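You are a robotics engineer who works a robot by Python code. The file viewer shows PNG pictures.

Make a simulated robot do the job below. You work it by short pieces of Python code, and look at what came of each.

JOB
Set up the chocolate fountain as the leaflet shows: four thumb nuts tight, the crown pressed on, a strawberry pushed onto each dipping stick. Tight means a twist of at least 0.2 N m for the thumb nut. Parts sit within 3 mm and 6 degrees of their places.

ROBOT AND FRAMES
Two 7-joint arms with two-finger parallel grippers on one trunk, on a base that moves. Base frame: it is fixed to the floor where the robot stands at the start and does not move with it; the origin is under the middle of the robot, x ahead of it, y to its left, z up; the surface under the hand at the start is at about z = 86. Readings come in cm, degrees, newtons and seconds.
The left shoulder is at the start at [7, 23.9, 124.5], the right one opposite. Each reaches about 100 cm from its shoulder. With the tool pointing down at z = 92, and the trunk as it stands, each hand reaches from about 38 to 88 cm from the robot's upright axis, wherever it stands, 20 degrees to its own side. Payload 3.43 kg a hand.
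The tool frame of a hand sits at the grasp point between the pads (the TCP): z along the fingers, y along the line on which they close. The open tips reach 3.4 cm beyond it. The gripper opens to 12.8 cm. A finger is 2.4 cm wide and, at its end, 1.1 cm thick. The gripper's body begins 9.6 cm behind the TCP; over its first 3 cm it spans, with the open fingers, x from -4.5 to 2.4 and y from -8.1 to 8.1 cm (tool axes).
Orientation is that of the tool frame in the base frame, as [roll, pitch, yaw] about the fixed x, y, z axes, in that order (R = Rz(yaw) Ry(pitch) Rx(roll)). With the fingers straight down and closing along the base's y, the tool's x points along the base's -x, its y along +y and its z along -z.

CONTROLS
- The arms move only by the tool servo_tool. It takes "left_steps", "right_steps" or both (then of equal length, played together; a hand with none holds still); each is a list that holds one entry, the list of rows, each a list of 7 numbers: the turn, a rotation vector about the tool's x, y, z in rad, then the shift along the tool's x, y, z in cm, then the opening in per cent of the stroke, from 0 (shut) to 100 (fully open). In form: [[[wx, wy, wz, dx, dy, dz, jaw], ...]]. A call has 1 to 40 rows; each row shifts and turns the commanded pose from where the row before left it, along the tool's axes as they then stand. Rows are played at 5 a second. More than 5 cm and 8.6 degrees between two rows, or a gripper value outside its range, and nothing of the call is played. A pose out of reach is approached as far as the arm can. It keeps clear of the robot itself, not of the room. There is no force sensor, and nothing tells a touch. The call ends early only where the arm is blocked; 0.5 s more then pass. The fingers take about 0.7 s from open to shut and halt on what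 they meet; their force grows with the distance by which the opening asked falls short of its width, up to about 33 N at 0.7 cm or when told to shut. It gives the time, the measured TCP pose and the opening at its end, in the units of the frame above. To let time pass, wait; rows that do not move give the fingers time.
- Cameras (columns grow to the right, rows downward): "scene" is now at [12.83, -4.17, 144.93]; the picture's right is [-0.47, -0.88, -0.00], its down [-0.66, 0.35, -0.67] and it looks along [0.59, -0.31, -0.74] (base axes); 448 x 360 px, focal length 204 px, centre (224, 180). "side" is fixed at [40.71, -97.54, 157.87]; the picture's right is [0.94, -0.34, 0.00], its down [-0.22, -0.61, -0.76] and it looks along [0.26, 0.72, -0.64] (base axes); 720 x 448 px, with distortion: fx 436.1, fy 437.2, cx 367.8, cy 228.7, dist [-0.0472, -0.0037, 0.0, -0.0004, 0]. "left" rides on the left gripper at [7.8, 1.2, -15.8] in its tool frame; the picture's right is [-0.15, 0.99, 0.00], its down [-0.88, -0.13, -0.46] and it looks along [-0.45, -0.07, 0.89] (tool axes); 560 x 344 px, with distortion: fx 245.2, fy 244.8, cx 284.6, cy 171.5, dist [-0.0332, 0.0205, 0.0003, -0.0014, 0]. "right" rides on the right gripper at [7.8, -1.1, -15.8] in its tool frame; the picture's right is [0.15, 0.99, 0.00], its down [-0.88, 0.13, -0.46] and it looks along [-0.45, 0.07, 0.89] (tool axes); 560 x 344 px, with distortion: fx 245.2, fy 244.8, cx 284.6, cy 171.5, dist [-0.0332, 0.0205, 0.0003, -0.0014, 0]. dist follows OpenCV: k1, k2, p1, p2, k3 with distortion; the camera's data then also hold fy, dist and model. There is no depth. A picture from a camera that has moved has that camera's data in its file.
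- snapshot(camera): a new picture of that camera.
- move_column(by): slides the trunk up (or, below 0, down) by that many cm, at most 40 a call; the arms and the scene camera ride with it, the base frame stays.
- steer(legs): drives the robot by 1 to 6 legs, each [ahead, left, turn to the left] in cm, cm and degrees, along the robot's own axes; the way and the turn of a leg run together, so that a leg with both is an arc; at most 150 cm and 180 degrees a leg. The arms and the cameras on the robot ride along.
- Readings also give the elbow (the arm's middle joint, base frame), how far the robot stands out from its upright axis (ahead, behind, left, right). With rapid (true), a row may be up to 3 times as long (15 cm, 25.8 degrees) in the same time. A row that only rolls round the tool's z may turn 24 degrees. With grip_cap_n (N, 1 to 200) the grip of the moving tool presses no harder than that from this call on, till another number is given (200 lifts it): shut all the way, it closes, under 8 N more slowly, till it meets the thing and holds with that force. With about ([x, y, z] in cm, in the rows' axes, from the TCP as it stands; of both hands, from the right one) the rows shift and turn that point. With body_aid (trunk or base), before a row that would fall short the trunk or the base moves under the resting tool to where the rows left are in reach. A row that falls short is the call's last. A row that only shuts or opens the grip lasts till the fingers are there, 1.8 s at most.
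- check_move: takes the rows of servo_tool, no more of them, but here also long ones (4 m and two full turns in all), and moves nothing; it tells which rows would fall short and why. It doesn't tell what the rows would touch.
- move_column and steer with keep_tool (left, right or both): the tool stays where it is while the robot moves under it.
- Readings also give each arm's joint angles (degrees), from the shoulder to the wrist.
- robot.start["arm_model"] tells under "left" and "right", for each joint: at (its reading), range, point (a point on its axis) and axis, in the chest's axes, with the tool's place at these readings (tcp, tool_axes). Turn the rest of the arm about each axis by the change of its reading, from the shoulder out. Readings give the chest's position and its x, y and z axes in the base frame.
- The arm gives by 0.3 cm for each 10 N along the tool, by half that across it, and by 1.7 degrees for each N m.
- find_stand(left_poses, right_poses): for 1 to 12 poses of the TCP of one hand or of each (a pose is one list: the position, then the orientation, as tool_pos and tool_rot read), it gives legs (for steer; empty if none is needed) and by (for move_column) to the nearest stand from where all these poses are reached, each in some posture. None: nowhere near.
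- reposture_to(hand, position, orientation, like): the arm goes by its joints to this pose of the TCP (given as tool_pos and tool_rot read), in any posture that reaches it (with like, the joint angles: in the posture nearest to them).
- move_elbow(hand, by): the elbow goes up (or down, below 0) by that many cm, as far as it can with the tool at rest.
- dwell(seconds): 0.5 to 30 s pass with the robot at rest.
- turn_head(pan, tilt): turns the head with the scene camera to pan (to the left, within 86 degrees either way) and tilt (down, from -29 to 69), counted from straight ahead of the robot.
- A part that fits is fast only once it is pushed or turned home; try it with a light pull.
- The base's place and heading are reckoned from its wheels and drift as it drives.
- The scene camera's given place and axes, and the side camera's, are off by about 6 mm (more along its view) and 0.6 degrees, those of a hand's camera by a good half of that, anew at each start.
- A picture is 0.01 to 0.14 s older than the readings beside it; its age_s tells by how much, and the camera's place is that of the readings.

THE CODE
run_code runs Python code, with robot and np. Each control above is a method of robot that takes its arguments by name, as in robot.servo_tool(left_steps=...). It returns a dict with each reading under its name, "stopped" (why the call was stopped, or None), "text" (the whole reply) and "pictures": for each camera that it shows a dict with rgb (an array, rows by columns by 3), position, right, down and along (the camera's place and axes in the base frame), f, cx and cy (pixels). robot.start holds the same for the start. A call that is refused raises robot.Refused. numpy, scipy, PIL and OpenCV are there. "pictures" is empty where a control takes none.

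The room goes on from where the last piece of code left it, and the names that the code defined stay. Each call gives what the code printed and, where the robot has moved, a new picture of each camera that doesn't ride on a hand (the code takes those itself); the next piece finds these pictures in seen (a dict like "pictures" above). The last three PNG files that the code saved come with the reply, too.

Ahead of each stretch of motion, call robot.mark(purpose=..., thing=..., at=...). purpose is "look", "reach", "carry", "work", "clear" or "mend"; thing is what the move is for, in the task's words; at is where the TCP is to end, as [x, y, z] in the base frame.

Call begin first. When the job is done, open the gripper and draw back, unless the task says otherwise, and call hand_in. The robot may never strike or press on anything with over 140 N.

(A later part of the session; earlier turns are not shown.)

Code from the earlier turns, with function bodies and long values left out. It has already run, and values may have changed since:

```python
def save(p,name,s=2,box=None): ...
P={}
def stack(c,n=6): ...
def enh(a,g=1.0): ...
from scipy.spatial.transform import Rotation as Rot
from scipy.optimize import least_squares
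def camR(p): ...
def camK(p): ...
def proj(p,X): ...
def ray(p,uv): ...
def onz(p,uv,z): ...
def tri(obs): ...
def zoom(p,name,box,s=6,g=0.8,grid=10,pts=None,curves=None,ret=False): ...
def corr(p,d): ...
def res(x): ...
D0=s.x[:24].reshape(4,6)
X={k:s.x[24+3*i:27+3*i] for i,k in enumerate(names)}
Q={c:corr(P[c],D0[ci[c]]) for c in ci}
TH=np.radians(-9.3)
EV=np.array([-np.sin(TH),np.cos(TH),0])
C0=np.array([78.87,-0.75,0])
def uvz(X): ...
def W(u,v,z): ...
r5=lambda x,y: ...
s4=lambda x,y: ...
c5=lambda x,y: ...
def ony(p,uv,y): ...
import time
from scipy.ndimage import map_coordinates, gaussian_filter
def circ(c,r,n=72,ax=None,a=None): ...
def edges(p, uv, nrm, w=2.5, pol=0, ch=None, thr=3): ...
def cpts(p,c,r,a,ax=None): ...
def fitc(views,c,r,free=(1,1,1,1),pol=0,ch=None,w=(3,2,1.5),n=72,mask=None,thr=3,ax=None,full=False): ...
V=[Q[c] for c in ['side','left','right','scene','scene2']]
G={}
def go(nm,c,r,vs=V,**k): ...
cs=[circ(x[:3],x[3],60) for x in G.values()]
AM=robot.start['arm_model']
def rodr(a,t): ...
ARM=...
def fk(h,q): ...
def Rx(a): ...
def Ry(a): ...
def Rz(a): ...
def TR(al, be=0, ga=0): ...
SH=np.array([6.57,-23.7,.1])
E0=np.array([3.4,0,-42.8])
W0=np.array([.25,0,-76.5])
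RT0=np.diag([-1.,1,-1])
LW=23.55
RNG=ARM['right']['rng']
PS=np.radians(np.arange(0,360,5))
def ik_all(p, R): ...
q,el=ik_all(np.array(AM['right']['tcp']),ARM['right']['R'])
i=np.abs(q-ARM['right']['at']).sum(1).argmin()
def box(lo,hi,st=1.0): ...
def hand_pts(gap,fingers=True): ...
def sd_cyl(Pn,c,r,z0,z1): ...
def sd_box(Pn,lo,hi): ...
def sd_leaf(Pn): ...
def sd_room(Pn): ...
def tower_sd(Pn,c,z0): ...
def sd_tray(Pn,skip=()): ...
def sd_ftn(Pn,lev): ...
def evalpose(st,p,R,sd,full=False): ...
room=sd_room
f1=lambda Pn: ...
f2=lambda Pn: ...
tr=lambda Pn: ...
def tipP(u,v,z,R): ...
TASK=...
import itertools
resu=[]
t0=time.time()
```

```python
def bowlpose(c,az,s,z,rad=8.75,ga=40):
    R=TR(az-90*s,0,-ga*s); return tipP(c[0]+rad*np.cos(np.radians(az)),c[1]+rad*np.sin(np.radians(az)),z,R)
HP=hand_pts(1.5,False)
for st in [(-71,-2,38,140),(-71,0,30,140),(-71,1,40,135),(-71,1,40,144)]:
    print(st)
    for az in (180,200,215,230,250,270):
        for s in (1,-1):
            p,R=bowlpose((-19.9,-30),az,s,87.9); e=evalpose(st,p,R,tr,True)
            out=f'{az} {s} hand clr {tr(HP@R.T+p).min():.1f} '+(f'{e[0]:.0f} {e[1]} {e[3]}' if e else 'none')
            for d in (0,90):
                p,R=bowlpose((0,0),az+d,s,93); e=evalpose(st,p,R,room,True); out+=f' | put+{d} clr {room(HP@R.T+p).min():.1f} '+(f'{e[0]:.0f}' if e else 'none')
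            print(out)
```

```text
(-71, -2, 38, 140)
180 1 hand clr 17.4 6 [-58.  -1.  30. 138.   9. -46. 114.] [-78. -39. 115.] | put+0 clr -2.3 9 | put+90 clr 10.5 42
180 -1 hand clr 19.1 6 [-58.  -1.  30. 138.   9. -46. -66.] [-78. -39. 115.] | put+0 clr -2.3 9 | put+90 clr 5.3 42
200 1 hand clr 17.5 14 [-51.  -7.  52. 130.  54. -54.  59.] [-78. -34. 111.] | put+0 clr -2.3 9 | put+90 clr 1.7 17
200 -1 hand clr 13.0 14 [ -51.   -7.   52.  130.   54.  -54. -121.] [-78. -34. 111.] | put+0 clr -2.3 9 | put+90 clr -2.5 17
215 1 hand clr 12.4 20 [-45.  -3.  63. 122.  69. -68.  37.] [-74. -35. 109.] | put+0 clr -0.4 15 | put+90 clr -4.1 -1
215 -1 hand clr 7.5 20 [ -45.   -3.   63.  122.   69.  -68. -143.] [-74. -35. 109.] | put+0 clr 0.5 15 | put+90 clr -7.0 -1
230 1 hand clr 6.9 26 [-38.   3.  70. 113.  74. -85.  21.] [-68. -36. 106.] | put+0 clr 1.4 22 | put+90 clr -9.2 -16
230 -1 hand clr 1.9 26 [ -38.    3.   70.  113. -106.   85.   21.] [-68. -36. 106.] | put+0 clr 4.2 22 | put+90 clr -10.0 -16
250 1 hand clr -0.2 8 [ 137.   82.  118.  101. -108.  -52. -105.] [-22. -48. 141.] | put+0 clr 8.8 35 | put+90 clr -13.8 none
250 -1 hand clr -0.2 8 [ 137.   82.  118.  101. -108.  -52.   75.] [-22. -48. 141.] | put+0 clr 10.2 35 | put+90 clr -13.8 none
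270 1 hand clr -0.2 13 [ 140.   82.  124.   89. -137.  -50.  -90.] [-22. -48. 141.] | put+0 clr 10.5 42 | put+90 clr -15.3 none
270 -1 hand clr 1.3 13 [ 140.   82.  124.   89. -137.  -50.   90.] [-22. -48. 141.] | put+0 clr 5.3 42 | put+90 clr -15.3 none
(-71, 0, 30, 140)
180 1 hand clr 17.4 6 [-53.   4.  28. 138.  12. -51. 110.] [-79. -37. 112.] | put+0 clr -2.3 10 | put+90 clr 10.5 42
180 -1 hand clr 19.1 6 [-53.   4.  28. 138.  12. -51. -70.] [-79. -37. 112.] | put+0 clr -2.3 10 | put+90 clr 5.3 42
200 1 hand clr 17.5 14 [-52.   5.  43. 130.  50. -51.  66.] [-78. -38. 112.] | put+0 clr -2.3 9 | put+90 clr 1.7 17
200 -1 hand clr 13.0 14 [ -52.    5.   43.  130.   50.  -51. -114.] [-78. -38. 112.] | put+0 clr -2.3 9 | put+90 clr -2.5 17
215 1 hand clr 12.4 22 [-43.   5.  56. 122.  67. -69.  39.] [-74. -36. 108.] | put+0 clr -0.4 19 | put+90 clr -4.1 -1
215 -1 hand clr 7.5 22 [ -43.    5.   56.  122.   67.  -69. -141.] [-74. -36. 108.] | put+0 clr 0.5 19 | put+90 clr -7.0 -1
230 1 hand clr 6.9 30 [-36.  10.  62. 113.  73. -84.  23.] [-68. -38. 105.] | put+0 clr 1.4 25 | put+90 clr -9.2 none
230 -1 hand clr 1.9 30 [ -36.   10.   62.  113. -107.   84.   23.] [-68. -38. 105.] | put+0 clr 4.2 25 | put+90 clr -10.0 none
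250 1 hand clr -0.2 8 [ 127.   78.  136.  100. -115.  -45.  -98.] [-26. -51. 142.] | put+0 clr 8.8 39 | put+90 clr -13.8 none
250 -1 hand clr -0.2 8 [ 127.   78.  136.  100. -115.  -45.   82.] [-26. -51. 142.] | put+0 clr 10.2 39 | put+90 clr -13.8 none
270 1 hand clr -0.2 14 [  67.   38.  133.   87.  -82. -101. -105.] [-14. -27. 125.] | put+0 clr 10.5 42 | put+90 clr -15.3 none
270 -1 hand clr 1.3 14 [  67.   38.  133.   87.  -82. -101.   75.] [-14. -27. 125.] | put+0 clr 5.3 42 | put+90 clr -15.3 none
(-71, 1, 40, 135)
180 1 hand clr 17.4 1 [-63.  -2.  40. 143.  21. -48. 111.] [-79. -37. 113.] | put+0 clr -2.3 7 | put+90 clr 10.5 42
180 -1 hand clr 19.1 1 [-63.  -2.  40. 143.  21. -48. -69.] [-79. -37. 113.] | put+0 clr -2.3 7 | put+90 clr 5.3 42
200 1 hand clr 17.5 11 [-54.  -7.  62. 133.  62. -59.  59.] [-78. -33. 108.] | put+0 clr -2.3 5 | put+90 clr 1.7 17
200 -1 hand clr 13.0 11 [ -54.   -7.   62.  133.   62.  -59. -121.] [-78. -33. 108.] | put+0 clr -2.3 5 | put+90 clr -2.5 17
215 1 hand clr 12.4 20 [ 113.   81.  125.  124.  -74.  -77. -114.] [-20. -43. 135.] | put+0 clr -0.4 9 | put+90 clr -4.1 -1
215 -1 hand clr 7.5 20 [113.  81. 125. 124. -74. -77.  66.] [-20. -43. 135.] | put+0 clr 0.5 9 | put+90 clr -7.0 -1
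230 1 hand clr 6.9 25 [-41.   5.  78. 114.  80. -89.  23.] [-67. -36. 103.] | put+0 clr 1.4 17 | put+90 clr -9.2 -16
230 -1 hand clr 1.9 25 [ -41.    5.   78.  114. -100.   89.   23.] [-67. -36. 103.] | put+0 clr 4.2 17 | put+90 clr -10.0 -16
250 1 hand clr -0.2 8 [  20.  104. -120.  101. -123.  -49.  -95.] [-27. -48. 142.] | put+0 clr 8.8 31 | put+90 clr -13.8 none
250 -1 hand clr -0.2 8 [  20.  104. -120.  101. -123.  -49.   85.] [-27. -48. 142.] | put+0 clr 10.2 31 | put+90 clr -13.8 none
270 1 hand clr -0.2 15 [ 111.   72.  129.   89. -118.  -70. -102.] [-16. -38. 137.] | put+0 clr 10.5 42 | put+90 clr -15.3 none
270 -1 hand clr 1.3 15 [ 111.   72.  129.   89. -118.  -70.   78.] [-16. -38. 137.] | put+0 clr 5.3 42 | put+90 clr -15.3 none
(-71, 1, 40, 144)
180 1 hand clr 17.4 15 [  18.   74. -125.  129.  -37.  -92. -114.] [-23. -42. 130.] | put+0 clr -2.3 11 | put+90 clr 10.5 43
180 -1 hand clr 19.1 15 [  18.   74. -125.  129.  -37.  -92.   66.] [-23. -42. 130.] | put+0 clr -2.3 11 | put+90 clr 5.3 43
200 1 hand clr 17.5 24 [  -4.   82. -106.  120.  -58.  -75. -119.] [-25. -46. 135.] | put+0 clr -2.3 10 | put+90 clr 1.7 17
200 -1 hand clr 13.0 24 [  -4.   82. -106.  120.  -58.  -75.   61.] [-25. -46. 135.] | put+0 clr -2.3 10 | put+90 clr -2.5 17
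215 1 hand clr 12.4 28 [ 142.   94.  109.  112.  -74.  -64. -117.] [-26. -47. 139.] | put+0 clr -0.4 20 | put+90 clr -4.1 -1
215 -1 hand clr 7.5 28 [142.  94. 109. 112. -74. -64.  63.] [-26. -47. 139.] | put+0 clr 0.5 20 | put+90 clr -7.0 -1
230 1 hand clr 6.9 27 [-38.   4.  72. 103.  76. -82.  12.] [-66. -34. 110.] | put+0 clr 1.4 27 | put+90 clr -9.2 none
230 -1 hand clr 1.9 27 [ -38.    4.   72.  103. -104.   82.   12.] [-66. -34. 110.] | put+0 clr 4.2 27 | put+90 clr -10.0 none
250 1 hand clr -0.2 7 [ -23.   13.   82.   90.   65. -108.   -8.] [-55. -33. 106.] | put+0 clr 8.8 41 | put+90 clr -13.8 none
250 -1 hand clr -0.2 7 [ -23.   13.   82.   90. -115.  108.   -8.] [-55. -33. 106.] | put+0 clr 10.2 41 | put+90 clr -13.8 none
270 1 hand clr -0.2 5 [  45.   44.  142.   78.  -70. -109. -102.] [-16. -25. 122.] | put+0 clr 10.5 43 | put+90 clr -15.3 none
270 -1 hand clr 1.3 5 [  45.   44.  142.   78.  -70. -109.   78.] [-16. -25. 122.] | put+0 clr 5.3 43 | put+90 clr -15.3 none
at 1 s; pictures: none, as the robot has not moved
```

```python
RTB=Rz(np.degrees(TH))   # table->base rotation
def arm_clear(h,q,st,sd,gap=12.8):
    p,R,pts,axs=fk(h,q); Rc=Rz(st[2]); c=np.array([st[0],st[1],st[3]]); T=lambda x:np.atleast_2d(x)@Rc.T+c
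    t=np.linspace(0,1,12)[:,None]
    up=T(pts[1]+(pts[3]-pts[1])*t); fo=T(pts[3]+(pts[5]-pts[3])*t)
    return round(float((sd(up)-7).min()),1),round(float((sd(fo)-6).min()),1),round(float(sd(T(hand_pts(gap)@R.T+p)).min()),1)
sd_all=lambda Pn:np.minimum.reduce([sd_room(Pn),sd_box(Pn,[-37.4,-73,0],[15,39,86.5]),sd_tray(Pn),sd_cyl(Pn,(0,0),12,86,94.3)])
q0=np.array(ARM['left']['at']); st0=(-77.95,-12,9.3,140.5); st1=(-71,-2,36,140.5)
for qp in ([12,4,-45,120,-150,75,-100],[15,2,-50,115,-140,85,-115],[20,0,-55,115,-130,95,-115]):
    qp=np.array(qp,float); p,R,pts,_=fk('left',qp); print(qp,'tcp',p,'z',R[:,2],'x',R[:,0],'elbow',pts[3],'wrist',pts[5])
    print(' path',[arm_clear('left',q0+(qp-q0)*t,st0,sd_all) for t in np.linspace(0,1,6)])
    print(' tcp path',[fk('left',q0+(qp-q0)*t)[0].round().tolist() for t in np.linspace(0,1,6)])
    print(' drive',[arm_clear('left',qp,np.array(st0)+(np.array(st1)-st0)*t,sd_all) for t in np.linspace(0,1,4)])
print([arm_clear('right',ARM['right']['at'],np.array(st0)+(np.array(st1)-st0)*t,sd_all) for t in np.linspace(0,1,4)])
zoom(P['scene2'],'s.png',(0,0,200,330),4,g=.7,grid=20)
zoom(P['side'],'s2.png',(0,0,300,448),3,g=.7,grid=20)
```

```text
[  12.    4.  -45.  120. -150.   75. -100.] tcp [ 42.37 -15.65 -38.98] z [ 0.25 -0.75 -0.61] x [-0.92 -0.38  0.09] elbow [ 17.89  24.79 -41.43] wrist [ 36.53   2.13 -24.61]
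 path [(13.2, 14.2, 21.2), (12.8, 13.8, 6.9), (13.0, 13.0, -0.2), (12.1, 9.1, 2.5), (15.1, 10.2, 4.7), (16.6, 14.6, 6.9)]
 tcp path [[65.0, -4.0, -4.0], [63.0, -9.0, -18.0], [58.0, -13.0, -28.0], [52.0, -17.0, -34.0], [46.0, -18.0, -38.0], [42.0, -16.0, -39.0]]
 drive [(16.6, 14.6, 6.9), (11.5, 12.5, 1.0), (7.1, 8.1, -0.4), (3.4, 4.4, -0.4)]
[  15.    2.  -50.  115. -140.   85. -115.] tcp [ 35.8  -18.13 -42.24] z [-0.05 -0.7  -0.72] x [-1.   -0.    0.07] elbow [ 19.84  23.1  -40.83] wrist [ 36.89  -1.67 -25.36]
 path [(13.2, 14.2, 21.2), (13.1, 14.1, 6.8), (13.5, 13.1, -0.4), (12.0, 8.4, 2.5), (16.2, 9.3, 5.1), (18.0, 13.4, 4.5)]
 tcp path [[65.0, -4.0, -4.0], [62.0, -8.0, -18.0], [56.0, -12.0, -29.0], [49.0, -16.0, -36.0], [42.0, -18.0, -40.0], [36.0, -18.0, -42.0]]
 drive [(18.0, 13.4, 4.5), (12.5, 12.6, 4.0), (7.7, 8.7, 1.4), (3.6, 4.6, -0.8)]
[  20.    0.  -55.  115. -130.   95. -115.] tcp [ 30.01 -18.72 -40.43] z [-0.27 -0.6  -0.76] x [-0.96  0.24  0.15] elbow [ 23.12  21.44 -39.54] wrist [ 36.39  -4.65 -22.6 ]
 path [(13.2, 14.2, 21.2), (13.4, 14.4, 7.1), (14.0, 14.0, -0.1), (12.3, 9.7, 4.2), (14.4, 11.2, 7.9), (18.7, 15.4, 9.7)]
 tcp path [[65.0, -4.0, -4.0], [61.0, -8.0, -18.0], [54.0, -12.0, -28.0], [46.0, -15.0, -35.0], [37.0, -17.0, -39.0], [30.0, -19.0, -40.0]]
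 drive [(18.7, 15.4, 9.7), (13.1, 14.1, 7.3), (7.7, 8.7, 6.2), (3.1, 4.1, 3.5)]
[(49.8, 42.9, 25.7), (47.4, 35.0, 26.9), (42.2, 28.3, 24.4), (36.9, 22.8, 19.8)]
s.png px = -0.375 + x/4, -0.375 + y/4
s2.png px = -0.333333 + x/3, -0.333333 + y/3
at 1 s; pictures: s.png, s2.png
```

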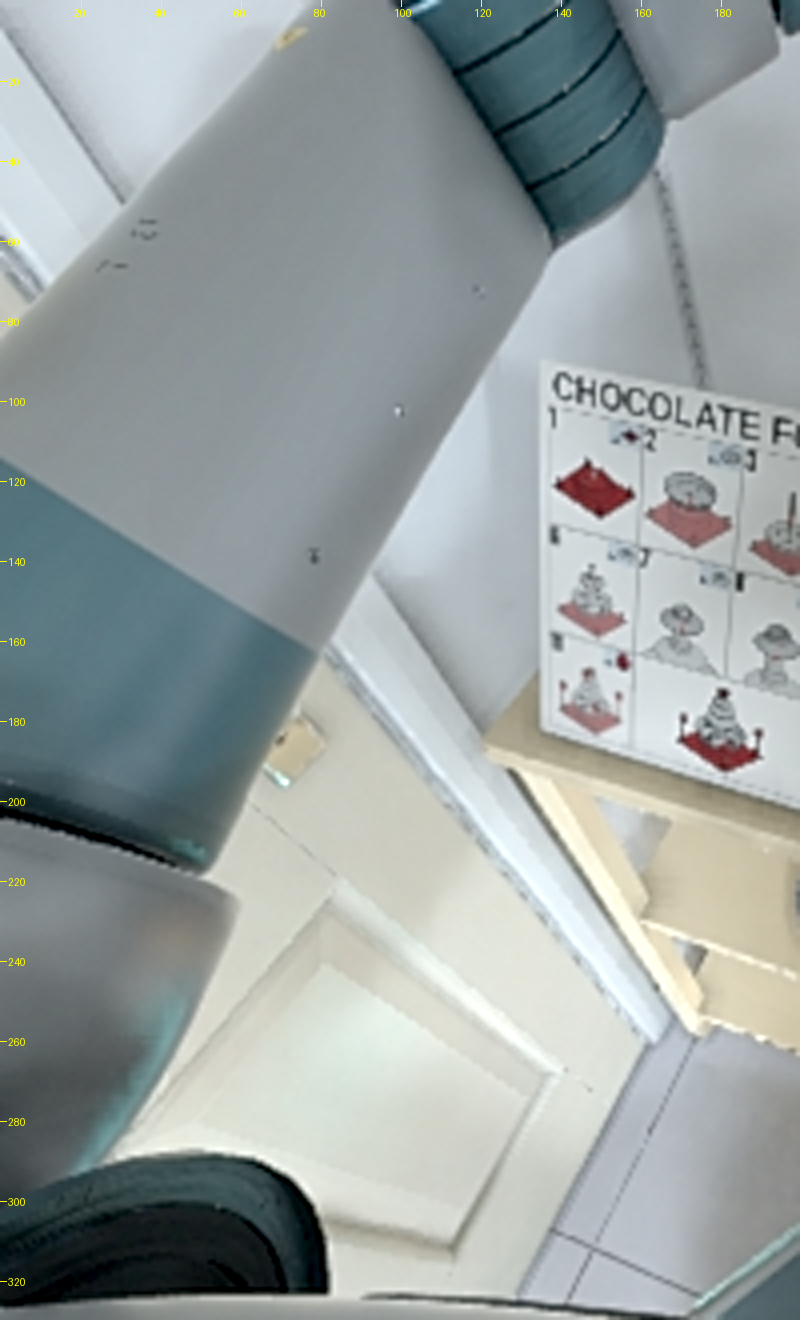

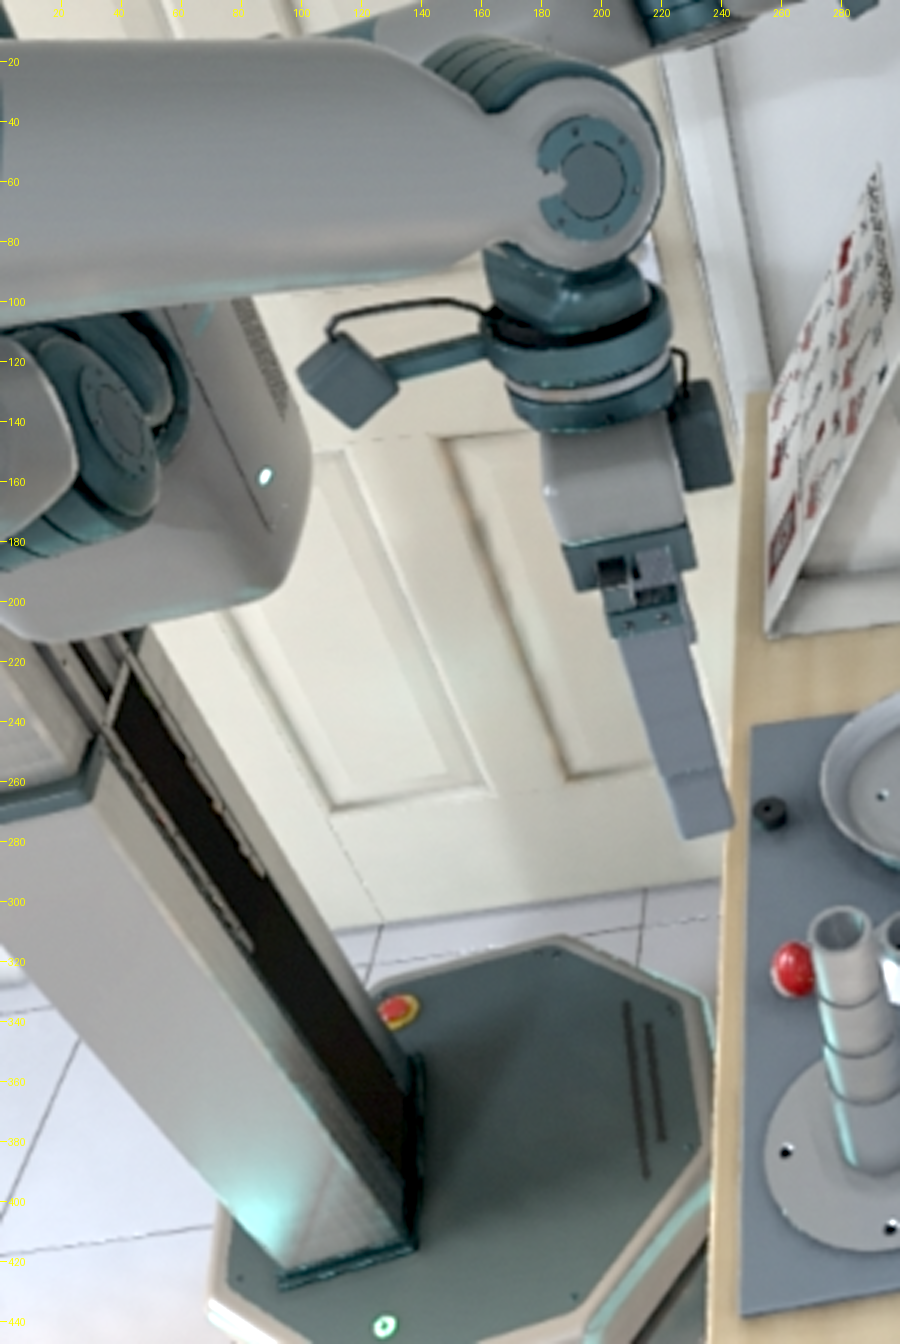

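```python
def onv(p,uv,v0):
    r=ray(p,uv); t=(v0-(p['position']-C0)@EV)/(r@EV); return uvz(p['position']+r*t[:,None])
print('door foot',uvz(onz(Q['side'],[(110,310),(240,293)],0)),uvz(onz(Q['scene2'],[(130,323),(160,261),(164,261)],0)))
for v0 in (36,39,41): print(v0,onv(Q['scene2'],[(68,190),(81,186),(75,179),(70,195)],v0).round().tolist())
sd_all2=lambda Pn:np.minimum(sd_all(Pn),sd_box(Pn,[-62,32,85],[-38,40,108]))
rng=np.random.default_rng(0); best=[]
st1=(-71,-2,35,140.5)
for it in range(1500):
    qp=np.array([rng.uniform(0,25),rng.uniform(0,8),rng.uniform(-65,-35),rng.uniform(120,138),rng.uniform(-160,-60),rng.uniform(20,100),rng.uniform(-150,-60)])
    p,R,pts,_=fk('left',qp)
    tip=p+3.4*R[:,2]
    if tip[1]<-8 or pts[5][0]<28 or tip[0]<32 or p[2]>-12: continue
    a=min(arm_clear('left',qp,st1,sd_all2)); 
    if a<3: continue
    b=min(min(arm_clear('left',q0+(qp-q0)*t,st0,sd_all2)) for t in np.linspace(0.15,1,7))
    best.append((min(a,b),a,b,qp.round(),p.round(),R[:,2].round(2),R[:,0].round(2)))
best.sort(key=lambda x:-x[0])
for b in best[:8]: print(b)
```

```text
door foot [[-116.55   45.12    0.  ]
 [ -56.8    44.46    0.  ]] [[-77.03  44.43   0.  ]
 [-40.96  45.59   0.  ]
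 [-40.07  43.02   0.  ]]
36 [[-51.0, 36.0, 103.0], [-48.0, 36.0, 101.0], [-48.0, 36.0, 103.0], [-51.0, 36.0, 101.0]]
39 [[-50.0, 39.0, 100.0], [-47.0, 39.0, 98.0], [-47.0, 39.0, 101.0], [-50.0, 39.0, 98.0]]
41 [[-49.0, 41.0, 98.0], [-46.0, 41.0, 96.0], [-46.0, 41.0, 99.0], [-50.0, 41.0, 97.0]]
at 1 s; pictures: none, as the robot has not moved
```

```python
def sd_room(Pn): return np.minimum.reduce([15-Pn[...,0],np.where(Pn[...,0]<-40,43,39.5)-Pn[...,1],sd_leaf(Pn)])
room=sd_room
sd_all2=lambda Pn:np.minimum(sd_all(Pn),sd_box(Pn,[-60,37,92],[-44,46,104]))
best=[]
for it in range(2500):
    qp=np.array([rng.uniform(0,40),rng.uniform(0,8),rng.uniform(-65,-25),rng.uniform(105,138),rng.uniform(-160,-40),rng.uniform(20,110),rng.uniform(-150,-60)])
    p,R,pts,_=fk('left',qp)
    tip=p+3.4*R[:,2]
    if tip[1]<-14 or pts[5][0]<27 or tip[0]<30 or p[2]>-8: continue
    a=min(arm_clear('left',qp,st1,sd_all2)); 
    if a<3: continue
    b=min(min(arm_clear('left',q0+(qp-q0)*t,st0,sd_all2)) for t in np.linspace(0.15,1,7))
    best.append((min(a,b),a,b,qp.round(),p.round(),R[:,2].round(2),R[:,0].round(2)))
best.sort(key=lambda x:-x[0])
for b in best[:8]: print(b)
for qp in ([10,3,-45,130,-100,60,-115],[10,3,-45,130,-140,80,-115]):
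    p,R,pts,_=fk('left',np.array(qp,float)); print(p,R[:,2],pts[3],pts[5],arm_clear('left',qp,st1,sd_all2))
```

```text
(7.4, 7.4, 8.4, array([   4.,    1.,  -36.,  121.,  -47.,   30., -128.]), array([ 41., -10.,  -9.]), array([ 0.19, -0.64,  0.74]), array([-0.57,  0.54,  0.62]))
(7.3, 7.3, 9.3, array([   5.,    0.,  -34.,  122.,  -58.,   40., -142.]), array([ 37., -11.,  -8.]), array([ 0.01, -0.71,  0.7 ]), array([-0.87,  0.34,  0.36]))
(6.2, 7.0, 6.2, array([   3.,    6.,  -36.,  134., -132.,   28.,  -98.]), array([ 43., -10., -14.]), array([ 0.48, -0.81,  0.34]), array([-0.87, -0.37,  0.34]))
(6.1, 6.1, 8.6, array([   1.,    5.,  -30.,  130.,  -63.,   52., -145.]), array([ 31.,  -8., -11.]), array([-0.15, -0.79,  0.6 ]), array([-0.94,  0.31,  0.17]))
(6.1, 6.1, 8.3, array([   5.,    2.,  -28.,  133., -135.,   30., -125.]), array([ 49.,  -7., -12.]), array([ 0.57, -0.74,  0.36]), array([-0.76, -0.64, -0.11]))
(6.0, 6.0, 7.0, array([   4.,    2.,  -29.,  131., -154.,   25., -106.]), array([ 52.,  -5., -13.]), array([ 0.7 , -0.62,  0.35]), array([-0.67, -0.75,  0.  ]))
(5.9, 5.9, 7.3, array([   2.,    1.,  -28.,  120.,  -93.,   24., -118.]), array([ 49.,  -9., -18.]), array([ 0.5 , -0.75,  0.44]), array([-0.77, -0.15,  0.62]))
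(5.3, 5.3, 7.2, array([  11.,    0.,  -31.,  137., -160.,   49., -112.]), array([ 51.,  -7., -12.]), array([ 0.68, -0.72,  0.14]), array([-0.67, -0.69, -0.28]))
[ 25.86 -19.07 -17.89] [-0.29 -0.95  0.11] [ 16.44  24.04 -41.8 ] [ 32.64   3.39 -20.48] (8.0, 6.8, 17.8)
[ 34.53 -16.9  -32.37] [ 0.08 -0.86 -0.5 ] [ 16.44  24.04 -41.8 ] [ 32.64   3.39 -20.47] (8.0, 6.8, 4.0)
at 1 s; pictures: none, as the robot has not moved
```

```python
qp=np.array([4,3,-35,126,-125,35,-115.]); 
print([arm_clear('left',q0+(qp-q0)*t,st0,sd_all2) for t in np.linspace(0,1,8)],arm_clear('left',qp,st1,sd_all2))
robot.mark(purpose="reach",thing="bowl",at=[38,-46.9,134.6])
r=robot.move_column(by=16); print(r['stopped'],r['chest position'],r['left_tool_pos'])
p,R,pts,_=fk('left',qp); Rc=np.array(r['chest axes']).T; pl_=np.array(r['chest position'])+Rc@p; e=Rot.from_matrix(Rc@R).as_euler('xyz',degrees=True)
print(pl_,e)
robot.mark(purpose="clear",thing="left arm out of the way of the fountain",at=pl_.round(1).tolist())
r=robot.reposture_to(hand='left',position=pl_.tolist(),orientation=e.tolist(),like=qp.tolist()); print(r['text'])
```

```text
[(13.7, 14.7, 21.2), (13.4, 14.4, 10.0), (13.5, 14.5, 6.0), (12.8, 11.7, 7.1), (12.1, 9.9, 6.7), (13.3, 10.0, 9.1), (14.5, 13.0, 11.5), (17.8, 16.3, 12.6)] (10.8, 6.8, 3.1)
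None [0.62, -0.29, 140.33] [65.96, -4.81, 135.94]
[ 45.42 -14.23 120.34] [ -78.26  -12.47 -157.26]
Traceback (most recent call last):
  File "code15", line 9, in <module>
    r=robot.reposture_to(hand='left',position=pl_.tolist(),orientation=e.tolist(),like=qp.tolist()); print(r['text'])
Refused: it found no way there; nothing moved
at 4 s; pictures: scene, side
```

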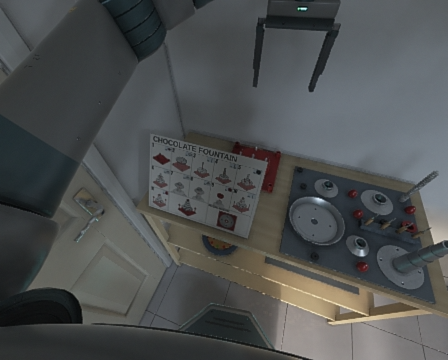

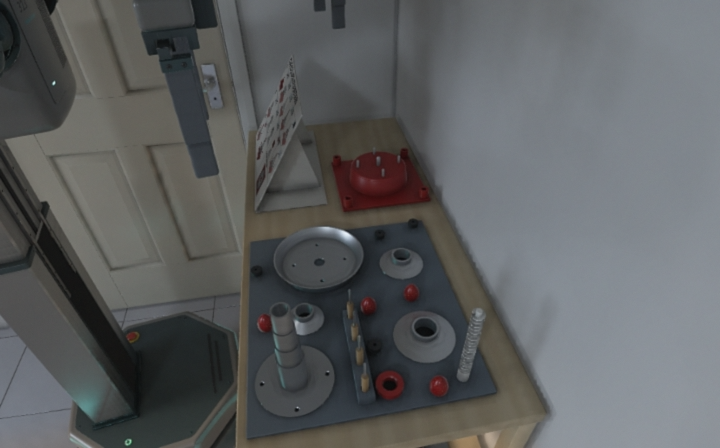

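```python
def snap(c,n=4):
    rs=[robot.snapshot(camera=c) for i in range(n)]; p=dict(rs[-1]['pictures'][c]); p['rgb']=np.mean([q['pictures'][c]['rgb'].astype(float) for q in rs],0); p['rd']={k:v for k,v in rs[-1].items() if k not in('pictures','text')}; p['cam']=c; return p
P['right_b']=snap('right',6); P['left_b']=snap('left',6); P['scene_b']=snap('scene',6)
print(P['right_b']['rd'].keys(), P['right_b']['rd'].get('right_tool_pos'))
def pathchk(qp):
    ps=np.array([fk('left',q0+(qp-q0)*t)[0] for t in np.linspace(0,1,21)]); d=ps[-1]-ps[0]; d/=np.linalg.norm(d); o=ps-ps[0]
    return round(min(ps[0,2],ps[-1,2])-ps[:,2].min(),1),round(np.linalg.norm(o-np.outer(o@d,d),axis=1).max(),1)
print(pathchk(qp))
print(tri([(corr(P['scene_b'],D0[3]),(77,240)),(Q['side'],(190,74))]), onv(corr(P['scene_b'],D0[3]),[(77,240),(97,216)],38))
best=[]
for it in range(3000):
    qp=np.array([rng.uniform(0,40),rng.uniform(0,8),rng.uniform(-65,-25),rng.uniform(105,138),rng.uniform(-160,-40),rng.uniform(20,110),rng.uniform(-150,-60)])
    p,R,pts,_=fk('left',qp); tip=p+3.4*R[:,2]
    if tip[1]<-18 or pts[5][0]<30 or tip[0]<34 or p[2]>-8: continue
    a=min(arm_clear('left',qp,st1,sd_all2)); 
    if a<4: continue
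    b=min(min(arm_clear('left',q0+(qp-q0)*t,st0,sd_all2)) for t in np.linspace(0.15,1,7)); pc=pathchk(qp)
    if pc[0]<4 and pc[1]<18: best.append((min(a,b),a,b,pc,qp.round(),p.round(),R[:,2].round(2),R[:,0].round(2)))
best.sort(key=lambda x:-x[0])
for b in best[:8]: print(b)
```

```text
dict_keys(['stopped', 'taken']) None
(np.float64(4.4), np.float64(11.7))
(array([ 31.01,  45.47, 105.54]), [array([  2.5, -13.7]), array([-10.1,   6.6])]) [[-57.77  38.   102.62]
 [-49.61  38.   102.38]]
(6.9, 8.0, 6.9, (np.float64(2.8), np.float64(14.3)), array([   0.,    2.,  -34.,  119.,  -44.,   21., -131.]), array([ 45.,  -9., -15.]), array([ 0.43, -0.63,  0.65]), array([-0.49,  0.45,  0.75]))
(6.7, 6.7, 6.7, (np.float64(3.8), np.float64(12.5)), array([  4.,   2., -35., 118., -50.,  22., -74.]), array([ 46., -10., -14.]), array([ 0.37, -0.67,  0.64]), array([0.28, 0.74, 0.61]))
(6.3, 6.3, 7.5, (np.float64(1.6), np.float64(11.0)), array([   0.,    1.,  -27.,  124., -101.,   48.,  -60.]), array([ 42., -12., -20.]), array([ 0.24, -0.94,  0.26]), array([-0.13,  0.23,  0.96]))
(5.8, 5.8, 6.6, (np.float64(1.0), np.float64(12.1)), array([  3.,   1., -29., 117., -91.,  31., -66.]), array([ 48., -12., -19.]), array([ 0.4 , -0.82,  0.4 ]), array([-0.11,  0.4 ,  0.91]))
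(5.8, 5.8, 5.9, (np.float64(3.3), np.float64(11.1)), array([   4.,    0.,  -29.,  115.,  -63.,   43., -134.]), array([ 42., -12., -15.]), array([ 0.12, -0.79,  0.6 ]), array([-0.8 ,  0.28,  0.53]))
(5.6, 5.7, 5.6, (np.float64(3.4), np.float64(14.7)), array([   5.,    2.,  -27.,  137., -146.,   54.,  -87.]), array([ 48.,  -7., -19.]), array([ 0.6 , -0.8 , -0.01]), array([-0.75, -0.56,  0.34]))
(5.6, 5.7, 5.6, (np.float64(1.5), np.float64(11.9)), array([   1.,    5.,  -33.,  117.,  -63.,   31., -100.]), array([ 43., -11., -18.]), array([ 0.29, -0.78,  0.55]), array([-0.28,  0.48,  0.83]))
(5.3, 5.3, 7.9, (np.float64(3.4), np.float64(14.0)), array([   0.,    3.,  -25.,  127.,  -95.,   40., -109.]), array([ 43.,  -9., -17.]), array([ 0.31, -0.87,  0.37]), array([-0.8 , -0.03,  0.6 ]))
at 4 s; pictures: none, as the robot has not moved
```

```python
def cur():
    r=robot.check_move(right_steps=[[[0,0,0,0,0,0,100]]]); return r
for qp in ([5,6,-30,117,-95,35,-70],[10,8,-35,115,-95,35,-70],[16,6,-42,110,-95,35,-70]):
    qp=np.array(qp,float); p,R,pts,_=fk('left',qp)
    print(qp,p,pathchk(qp),min(min(arm_clear('left',q0+(qp-q0)*t,st0,sd_all2)) for t in np.linspace(0.15,1,7)),arm_clear('left',qp,st1,sd_all2))
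    pl_=np.array([0.62,-0.29,140.33])+Rc@p; e=Rot.from_matrix(Rc@R).as_euler('xyz',degrees=True)
    if min(arm_clear('left',qp,st1,sd_all2))<2.5: continue
    robot.mark(purpose="clear",thing="left arm out of the way of the fountain",at=pl_.round(1).tolist())
    try:
        r=robot.reposture_to(hand='left',position=pl_.tolist(),orientation=e.tolist(),like=qp.tolist()); print(r['text']); break
    except robot.Refused as ex: print(ex)
```

```text
[  5.   6. -30. 117. -95.  35. -70.] [ 47.54 -11.2  -22.88] (np.float64(0.0), np.float64(10.9)) 5.7 (8.3, 2.8, 5.3)
it found no way there; nothing moved
[ 10.   8. -35. 115. -95.  35. -70.] [ 47.13 -13.6  -23.11] (np.float64(0.0), np.float64(8.5)) 5.6 (5.3, 1.4, 5.1)
[ 16.   6. -42. 110. -95.  35. -70.] [ 46.22 -19.13 -23.36] (np.float64(0.7), np.float64(6.5)) 5.4 (3.6, 1.1, 4.0)
at 4 s; pictures: scene, side
```

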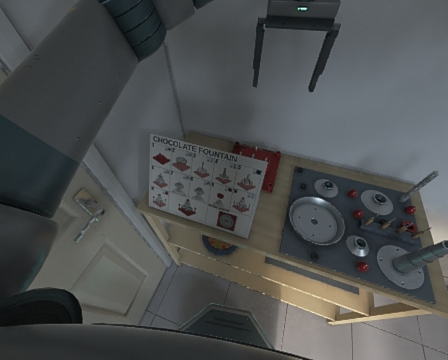

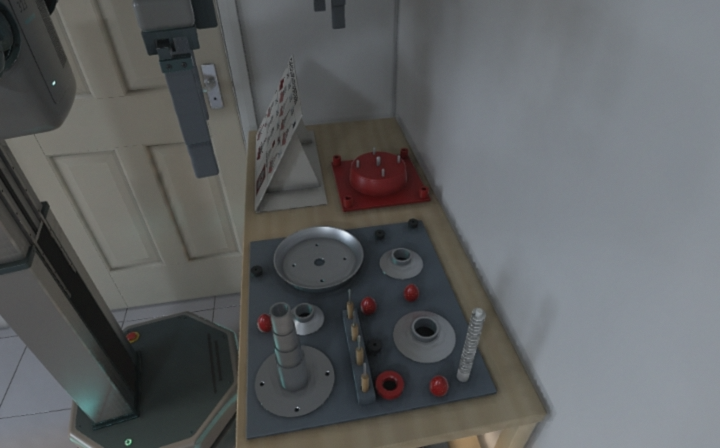

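```python
def Rof(e): return Rot.from_euler('xyz',e,degrees=True).as_matrix()
def rows_from(p0,R0,poses,jaws):
    rows=[]
    for (p,R),j in zip(poses,jaws):
        rows.append([*Rot.from_matrix(R0.T@R).as_rotvec().tolist(),*(R0.T@(p-p0)).tolist(),float(j)]); p0,R0=p,R
    return rows
LAST=r
pL,RL=np.array(r['left_tool_pos']),Rof(r['left_tool_rot'])
qp=np.array([5,6,-30,117,-95,35,-70.]); ch=np.array([0.62,-0.29,140.33])
poses=[(ch+Rc@fk('left',q0+(qp-q0)*t)[0],Rc@fk('left',q0+(qp-q0)*t)[1]) for t in np.linspace(0,1,25)[1:]]
c=robot.check_move(left_steps=[rows_from(pL,RL,poses,[100]*24)]); print(c)
print(r['text'])
print(robot.find_stand(left_poses=[[*poses[-1][0],*Rot.from_matrix(poses[-1][1]).as_euler('xyz',degrees=True)]]))
```

```text
{'stopped': None, 'text': 'every row is in reach', 'every row is in reach': '', 'pictures': {}}
time: 4.1
left_tool_pos: [65.96, -4.81, 135.94]
left_tool_rot: [179.9, -0.1, -180.0]
left_finger_gap: 12.82
left_joint angles: [101.8, 3.1, -77.9, 65.9, -84.2, 106.3, -115.2]
left_elbow: [48.87, 23.17, 149.94]
right_tool_pos: [37.96, -46.78, 134.54]
right_tool_rot: [179.8, -0.1, -179.9]
right_finger_gap: 12.8
right_joint angles: [8.0, 123.5, -2.1, 124.8, -58.4, 77.0, -151.9]
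right_elbow: [7.05, -59.84, 164.13]
trunk travel left (down, up): [-88.5, 5.5]
robot x, y, heading: [0.09, -0.04, -0.0]
stands out: [71.3, 29.9, 30.7, 68.8]
chest position: [0.62, -0.29, 140.33]
chest axes: [[1.0, 0.0, -0.0037], [0.0, 1.0, 0.0021], [0.0037, -0.0021, 1.0]]
head pan, tilt: [9.9, 51.9]
{'stopped': None, 'text': 'legs: []\nby: 0.0', 'legs': [], 'by': 0.0, 'pictures': {}}
at 4 s; pictures: scene, side
```

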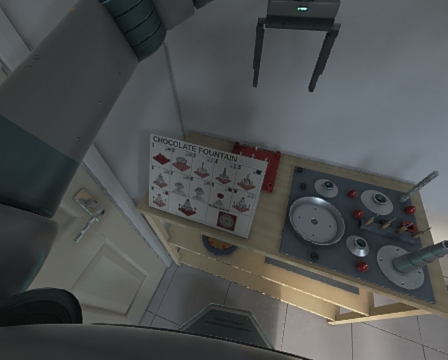

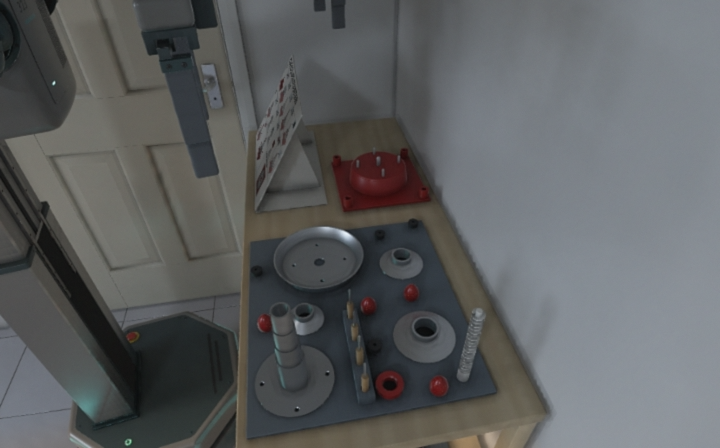

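```python
qp=np.array([3,4,-32,122,-100,38,-75.]); print(fk('left',qp)[0],arm_clear('left',qp,st1,sd_all2))
ss=lambda t:t*t*(3-2*t)
n=22; poses=[(ch+Rc@fk('left',q0+(qp-q0)*t)[0],Rc@fk('left',q0+(qp-q0)*t)[1]) for t in (0.5*ss(np.linspace(0,1,n+1))+0.5*np.linspace(0,1,n+1))[1:]]
rows=rows_from(pL,RL,poses,[100]*n); a=np.array(rows); print(np.degrees(np.linalg.norm(a[:,:3],axis=1)).max(),np.linalg.norm(a[:,3:6],axis=1).max())
print(robot.check_move(left_steps=[rows])['text'])
robot.mark(purpose="clear",thing="left arm out of the way of the fountain",at=poses[-1][0].round(1).tolist())
r=robot.servo_tool(left_steps=[rows]); LAST=r; print(r['text']); print(poses[-1][0],Rot.from_matrix(poses[-1][1]).as_euler('xyz',degrees=True))
print(arm_clear('left',r['left_joint angles'],st1,sd_all2))
```

```text
[ 43.15 -13.34 -20.62] (10.5, 5.5, 9.4)
8.141384850071923 3.455268939243313
every row is in reach
time: 9.9
left_tool_pos: [43.45, -13.64, 119.45]
left_tool_rot: [-45.5, -66.5, 155.0]
left_finger_gap: 12.82
left_joint angles: [17.3, 19.9, -53.1, 122.4, -102.3, 11.8, -63.4]
left_elbow: [21.04, 36.01, 101.88]
right_tool_pos: [37.97, -46.85, 134.53]
right_tool_rot: [179.9, -0.1, -179.9]
right_finger_gap: 12.8
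right_joint angles: [7.7, 123.4, -2.1, 124.6, -58.5, 77.0, -152.0]
right_elbow: [6.93, -59.64, 164.19]
left joints allow a turn about the tool's z of: [170.0, -250.0]
trunk travel left (down, up): [-88.5, 5.5]
robot x, y, heading: [0.09, -0.04, -0.0]
stands out: [51.5, 29.9, 43.8, 68.7]
chest position: [0.31, -0.18, 140.5]
chest axes: [[1.0, 0.0, -0.0021], [0.0, 1.0, 0.0015], [0.0021, -0.0015, 1.0]]
head pan, tilt: [9.9, 51.9]
[ 43.69 -13.58 119.52] [-45.52 -66.59 154.88]
(-3.6, -2.6, 9.6)
at 10 s; pictures: scene, side
```

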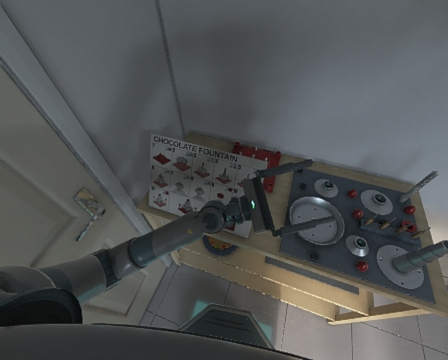

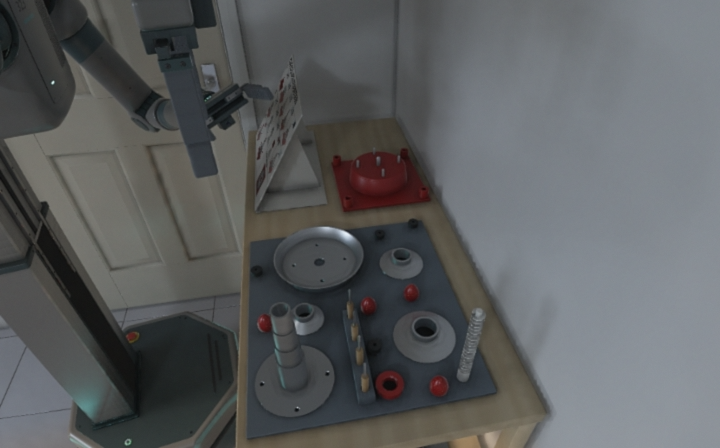

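```python
robot.mark(purpose="clear",thing="left arm out of the way of the fountain",at=r['left_tool_pos'])
r=robot.move_elbow(hand='left',by=-4); LAST=r; print(r['text']); print(arm_clear('left',r['left_joint angles'],st1,sd_all2))
```

```text
time: 11.3
left_tool_pos: [43.45, -13.61, 119.46]
left_tool_rot: [-45.4, -66.6, 154.9]
left_finger_gap: 12.82
left_joint angles: [5.0, 7.7, -35.7, 122.3, -99.3, 32.8, -74.0]
left_elbow: [13.28, 27.68, 98.02]
right_tool_pos: [37.99, -46.81, 134.53]
right_tool_rot: [179.9, -0.1, -179.9]
right_finger_gap: 12.8
right_joint angles: [7.5, 123.5, -2.0, 124.6, -58.5, 76.9, -152.0]
right_elbow: [7.14, -59.77, 164.09]
trunk travel left (down, up): [-88.5, 5.5]
robot x, y, heading: [0.09, -0.04, -0.0]
stands out: [51.5, 29.9, 35.5, 68.7]
chest position: [0.29, -0.19, 140.51]
chest axes: [[1.0, 0.0, -0.002], [0.0, 1.0, 0.0015], [0.002, -0.0015, 1.0]]
head pan, tilt: [9.9, 51.9]
(7.6, 4.2, 9.5)
at 11 s; pictures: scene, side
```

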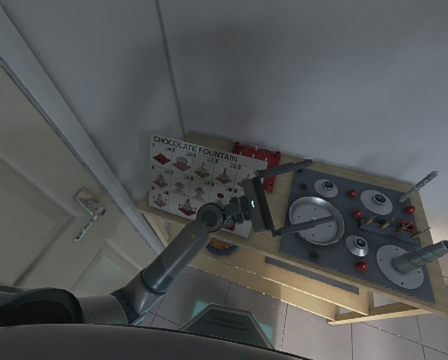

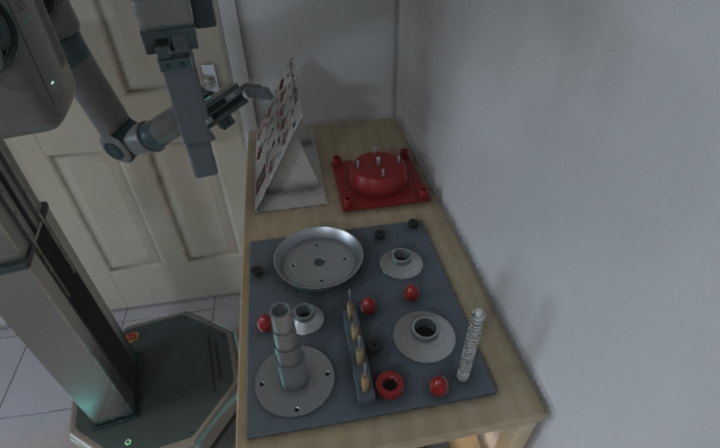

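```python
robot.mark(purpose="reach",thing="bowl",at=[62.5,-17,134.5])
r=robot.steer(legs=[[9.8,6.9,25.7]]); print(r['stopped'])
r=robot.turn_head(pan=-58,tilt=52); LAST=r; print(r['text'])
P['r1']=snap('right',6); P['sc1']=snap('scene',6)
zoom(P['r1'],'r.png',(0,0,560,260),2.5,grid=20)
print(uvz(np.array([*r['robot x, y, heading'][:2],0])))
```

```text
None
time: 15.3
left_tool_pos: [52.93, 15.16, 119.59]
left_tool_rot: [-45.4, -66.5, -179.4]
left_finger_gap: 12.82
left_joint angles: [5.0, 7.7, -35.7, 122.3, -99.2, 32.7, -74.0]
left_elbow: [7.59, 39.59, 98.18]
right_tool_pos: [62.35, -17.05, 134.7]
right_tool_rot: [179.8, -0.1, -154.3]
right_finger_gap: 12.8
right_joint angles: [7.6, 123.4, -2.0, 124.6, -58.5, 77.0, -152.0]
right_elbow: [40.39, -42.17, 164.25]
trunk travel left (down, up): [-88.5, 5.5]
robot x, y, heading: [7.77, 8.42, 25.7]
stands out: [51.6, 29.9, 35.5, 68.8]
chest position: [8.21, 8.57, 140.45]
chest axes: [[0.9008, 0.4341, -0.0019], [-0.4341, 0.9008, 0.0017], [0.0025, -0.0007, 1.0]]
head pan, tilt: [-57.9, 51.9]
r.png px = -0.3 + x/2.5, -0.3 + y/2.5
[-71.65  -2.44   0.  ]
at 15 s; pictures: scene, side, r.png
```

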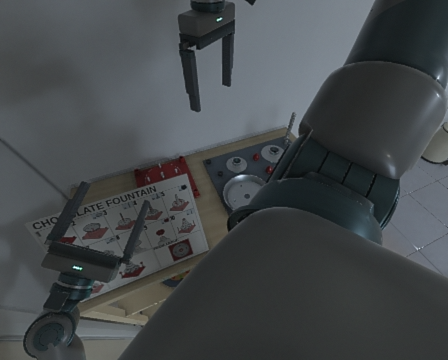

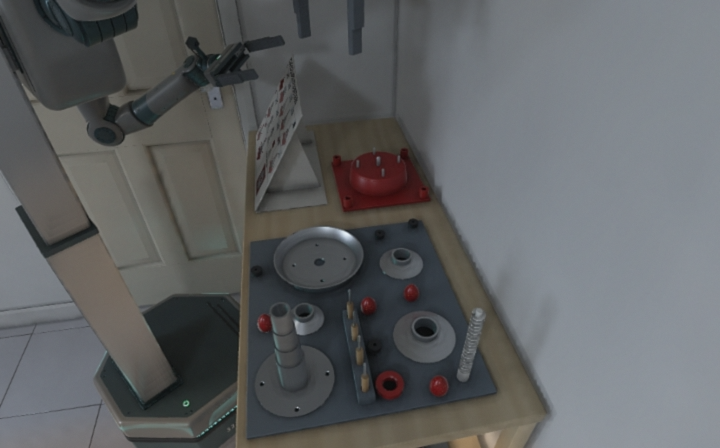

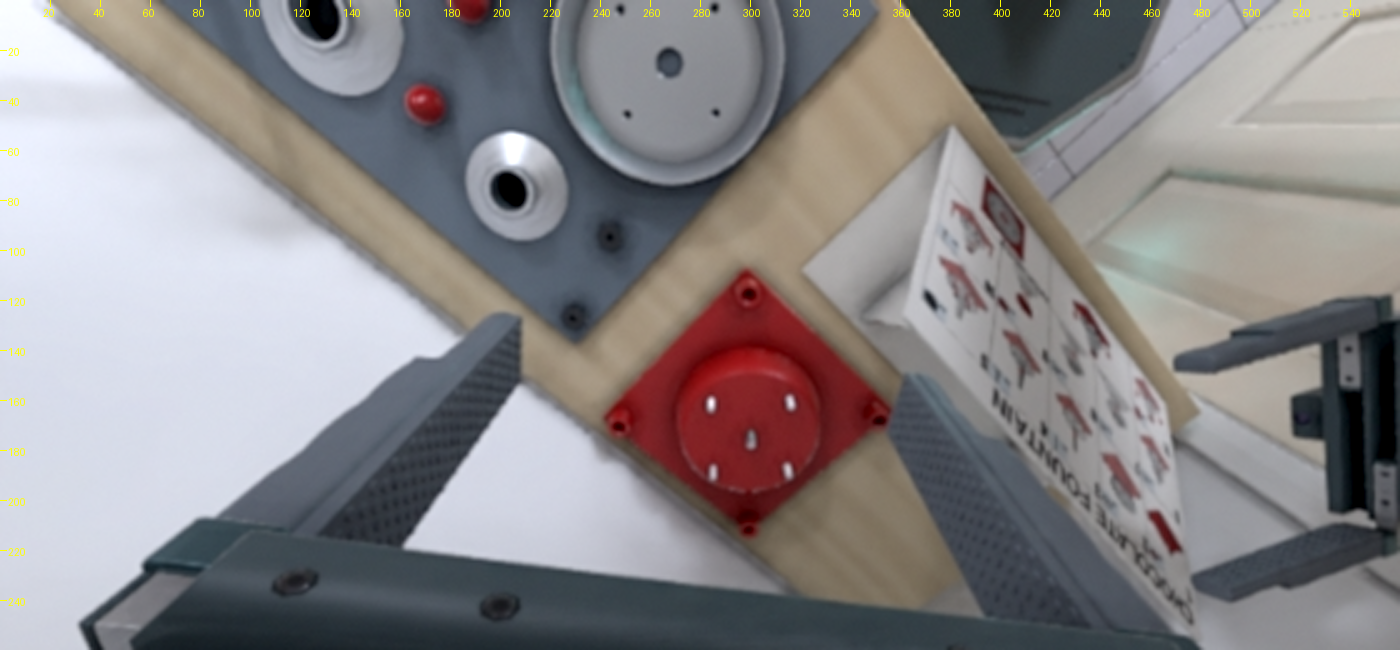

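```python
from scipy.spatial.transform import Slerp
STAND=(-71.65,-2.44,35.0,140.5)
def toB(p,R): return C0+RTB@p,RTB@R
def toT(p,R): return RTB.T@(p-C0),RTB.T@R
def now(): return toT(np.array(LAST['right_tool_pos']),Rof(LAST['right_tool_rot']))
def ang(R): return np.degrees(np.linalg.norm(Rot.from_matrix(R).as_rotvec()))
def descr(R):
    z=R[:,2]; al=np.degrees(np.arctan2(R[1,0],R[0,0])); M=(Rz(al)@np.diag([1.,-1,-1])).T@R; e=Rot.from_matrix(M).as_euler('YXZ',degrees=True); return np.array([al,-e[0],e[1]])
def interp(a,b,t):
    return (a[0]+(b[0]-a[0])*t, a[1]@Rot.from_rotvec(Rot.from_matrix(a[1].T@b[1]).as_rotvec()*t).as_matrix(), a[2]+(b[2]-a[2])*t)
def plan(wps,start=None,v=4.2,w=7.8,acc=2.5,blend=4.0,vend=None,dend=2.0):
    # wps: (p,R,jaw[,blend]) in table axes; returns row poses
    if start is None: start=(*now(),JAW)
    Wp=[start]+[tuple(x[:3]) for x in wps]; bl=[0]+[(x[3] if len(x)>3 else blend) for x in wps]
    dist=lambda a,b:max(np.linalg.norm(a[0]-b[0]),ang(a[1].T@b[1])*v/w,1e-6)
    L=[dist(Wp[i],Wp[i+1]) for i in range(len(Wp)-1)]; D=[Wp[0]]
    for i in range(len(L)):
        t0=min(bl[i],L[i]/2,L[i-1]/2)/L[i] if i>0 else 0; last=i==len(L)-1
        b=0 if last else min(bl[i+1],L[i]/2,L[i+1]/2); t1=1-b/L[i]
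        for t in np.linspace(t0,t1,max(2,int(L[i]*3)))[1:]: D.append(interp(Wp[i],Wp[i+1],t))
        if b>0:
            A=interp(Wp[i],Wp[i+1],t1); B=interp(Wp[i+1],Wp[i+2],b/L[i+1])
            for t in np.linspace(0,1,14)[1:]: D.append(interp(interp(A,Wp[i+1],t),interp(Wp[i+1],B,t),t))
    s=np.r_[0,np.cumsum([dist(D[i],D[i+1]) for i in range(len(D)-1)])]; S=s[-1]
    g=np.linspace(0,S,400); gm=(g[1:]+g[:-1])/2; a=v/acc
    vv=np.minimum(v,np.minimum(np.sqrt(2*a*gm),np.sqrt(2*a*(S-gm))))
    if vend: vv=np.minimum(vv,np.sqrt(vend**2+2*a*np.maximum(S-gm-dend,0)))
    T=np.r_[0,np.cumsum(np.diff(g)/vv)]; n=max(1,int(np.ceil(T[-1]))); out=[]
    for si in np.interp(np.linspace(0,T[-1],n+1)[1:],T,g):
        i=min(np.searchsorted(s,si,side='right')-1,len(D)-2); out.append(interp(D[i],D[i+1],np.clip((si-s[i])/(s[i+1]-s[i]),0,1)))
    return out
JAW=100.
def torows(poses):
    p,R=now(); return rows_from(p,R,[x[:2] for x in poses],[float(np.clip(x[2],0,100)) for x in poses])
def jaw(gap): return gap/12.8*100
def pathclear(poses,sd,extra=None):
    m=[]
    for p,R,j in poses:
        H=hand_pts(j*.128)
        if extra is not None: H=np.r_[H,extra]
        m.append(sd(H@R.T+p).min())
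    return np.round(m,1)
def status(tgt=None):
    p,R=now(); s=f"t={LAST['time']} stop={LAST['stopped']} tcp {p} tips {p+3.4*R[:,2]} ori {descr(R)} gap {LAST['right_finger_gap']} q {LAST['right_joint angles']} elbow {uvz(np.array(LAST['right_elbow'])).round()} chest z {LAST['chest position'][2]}"
    if tgt is not None: s+=f"\n   err {p-tgt[0]} rot {np.degrees(Rot.from_matrix(R@tgt[1].T).as_rotvec())}"
    print(s)
def play(poses,quiet=False,**kw):
    global LAST,JAW
    rows=torows(poses)
    for i in range(0,len(rows),40):
        r=robot.servo_tool(right_steps=[rows[i:i+40]],**kw); LAST=r; JAW=rows[i:i+40][-1][6]
        if r['stopped']: print('STOPPED',r['text']); break
    if not quiet: status(poses[-1])
    return r
def chk(poses):
    rows=torows(poses); print(len(rows),'rows:',robot.check_move(right_steps=[rows[:40]])['text'])
def mark(purpose,thing,p): robot.mark(purpose=purpose,thing=thing,at=(C0+RTB@np.array(p,float)).round(1).tolist())
status()
pg,Rg=bowlpose((-19.9,-30),236,1,87.9); print(pg,descr(Rg))
mid=(np.array([-24,-36,113.]),TR(165,0,-15),60)
pre=(pg-9*Rg[:,2],Rg,jaw(3))
ps=plan([mid,pre]); chk(ps); print(pathclear(ps,sd_all))
ps=plan([mid,pre,(pg,Rg,jaw(2))]); chk(ps); print(pathclear(ps,tr))
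pp,Rp=bowlpose((0,0),236,1,93); up=np.array([0,0,8.])
ps=plan([mid,pre,(pg,Rg,jaw(2)),(pg+up*1.5,Rg,0),(pp+up,Rp,0),(pp,Rp,0)],v=9,w=20); chk(ps); print(pathclear(ps,tr))
```

```text
t=15.3 stop=None tcp [-13.67 -18.76 134.7 ] tips [-13.68 -18.75 131.3 ] ori [-145.    -0.1   -0.2] gap 12.8 q [7.6, 123.4, -2.0, 124.6, -58.5, 77.0, -152.0] elbow [-31. -47. 164.] chest z 140.45
[-26.02 -39.07  90.5 ] [146.  -0. -40.]
14 rows: every row is in reach
[19.2 17.9 16.4 15.7 15.9 17.1 19.2 16.7 14.3 10.6  6.6  5.1  3.8  3.7]
16 rows: every row is in reach
[19.2 17.9 16.4 15.7 15.9 17.1 19.1 16.7 14.3 10.7  6.7  5.1  3.7  4.4  4.5  4.2]
15 rows: every row is in reach
[18.6 16.5 15.8 18.9 14.4  6.7  3.7  5.8  7.6 13.8 12.5  9.   5.   3.4  3.7]
at 15 s; pictures: scene, side
```

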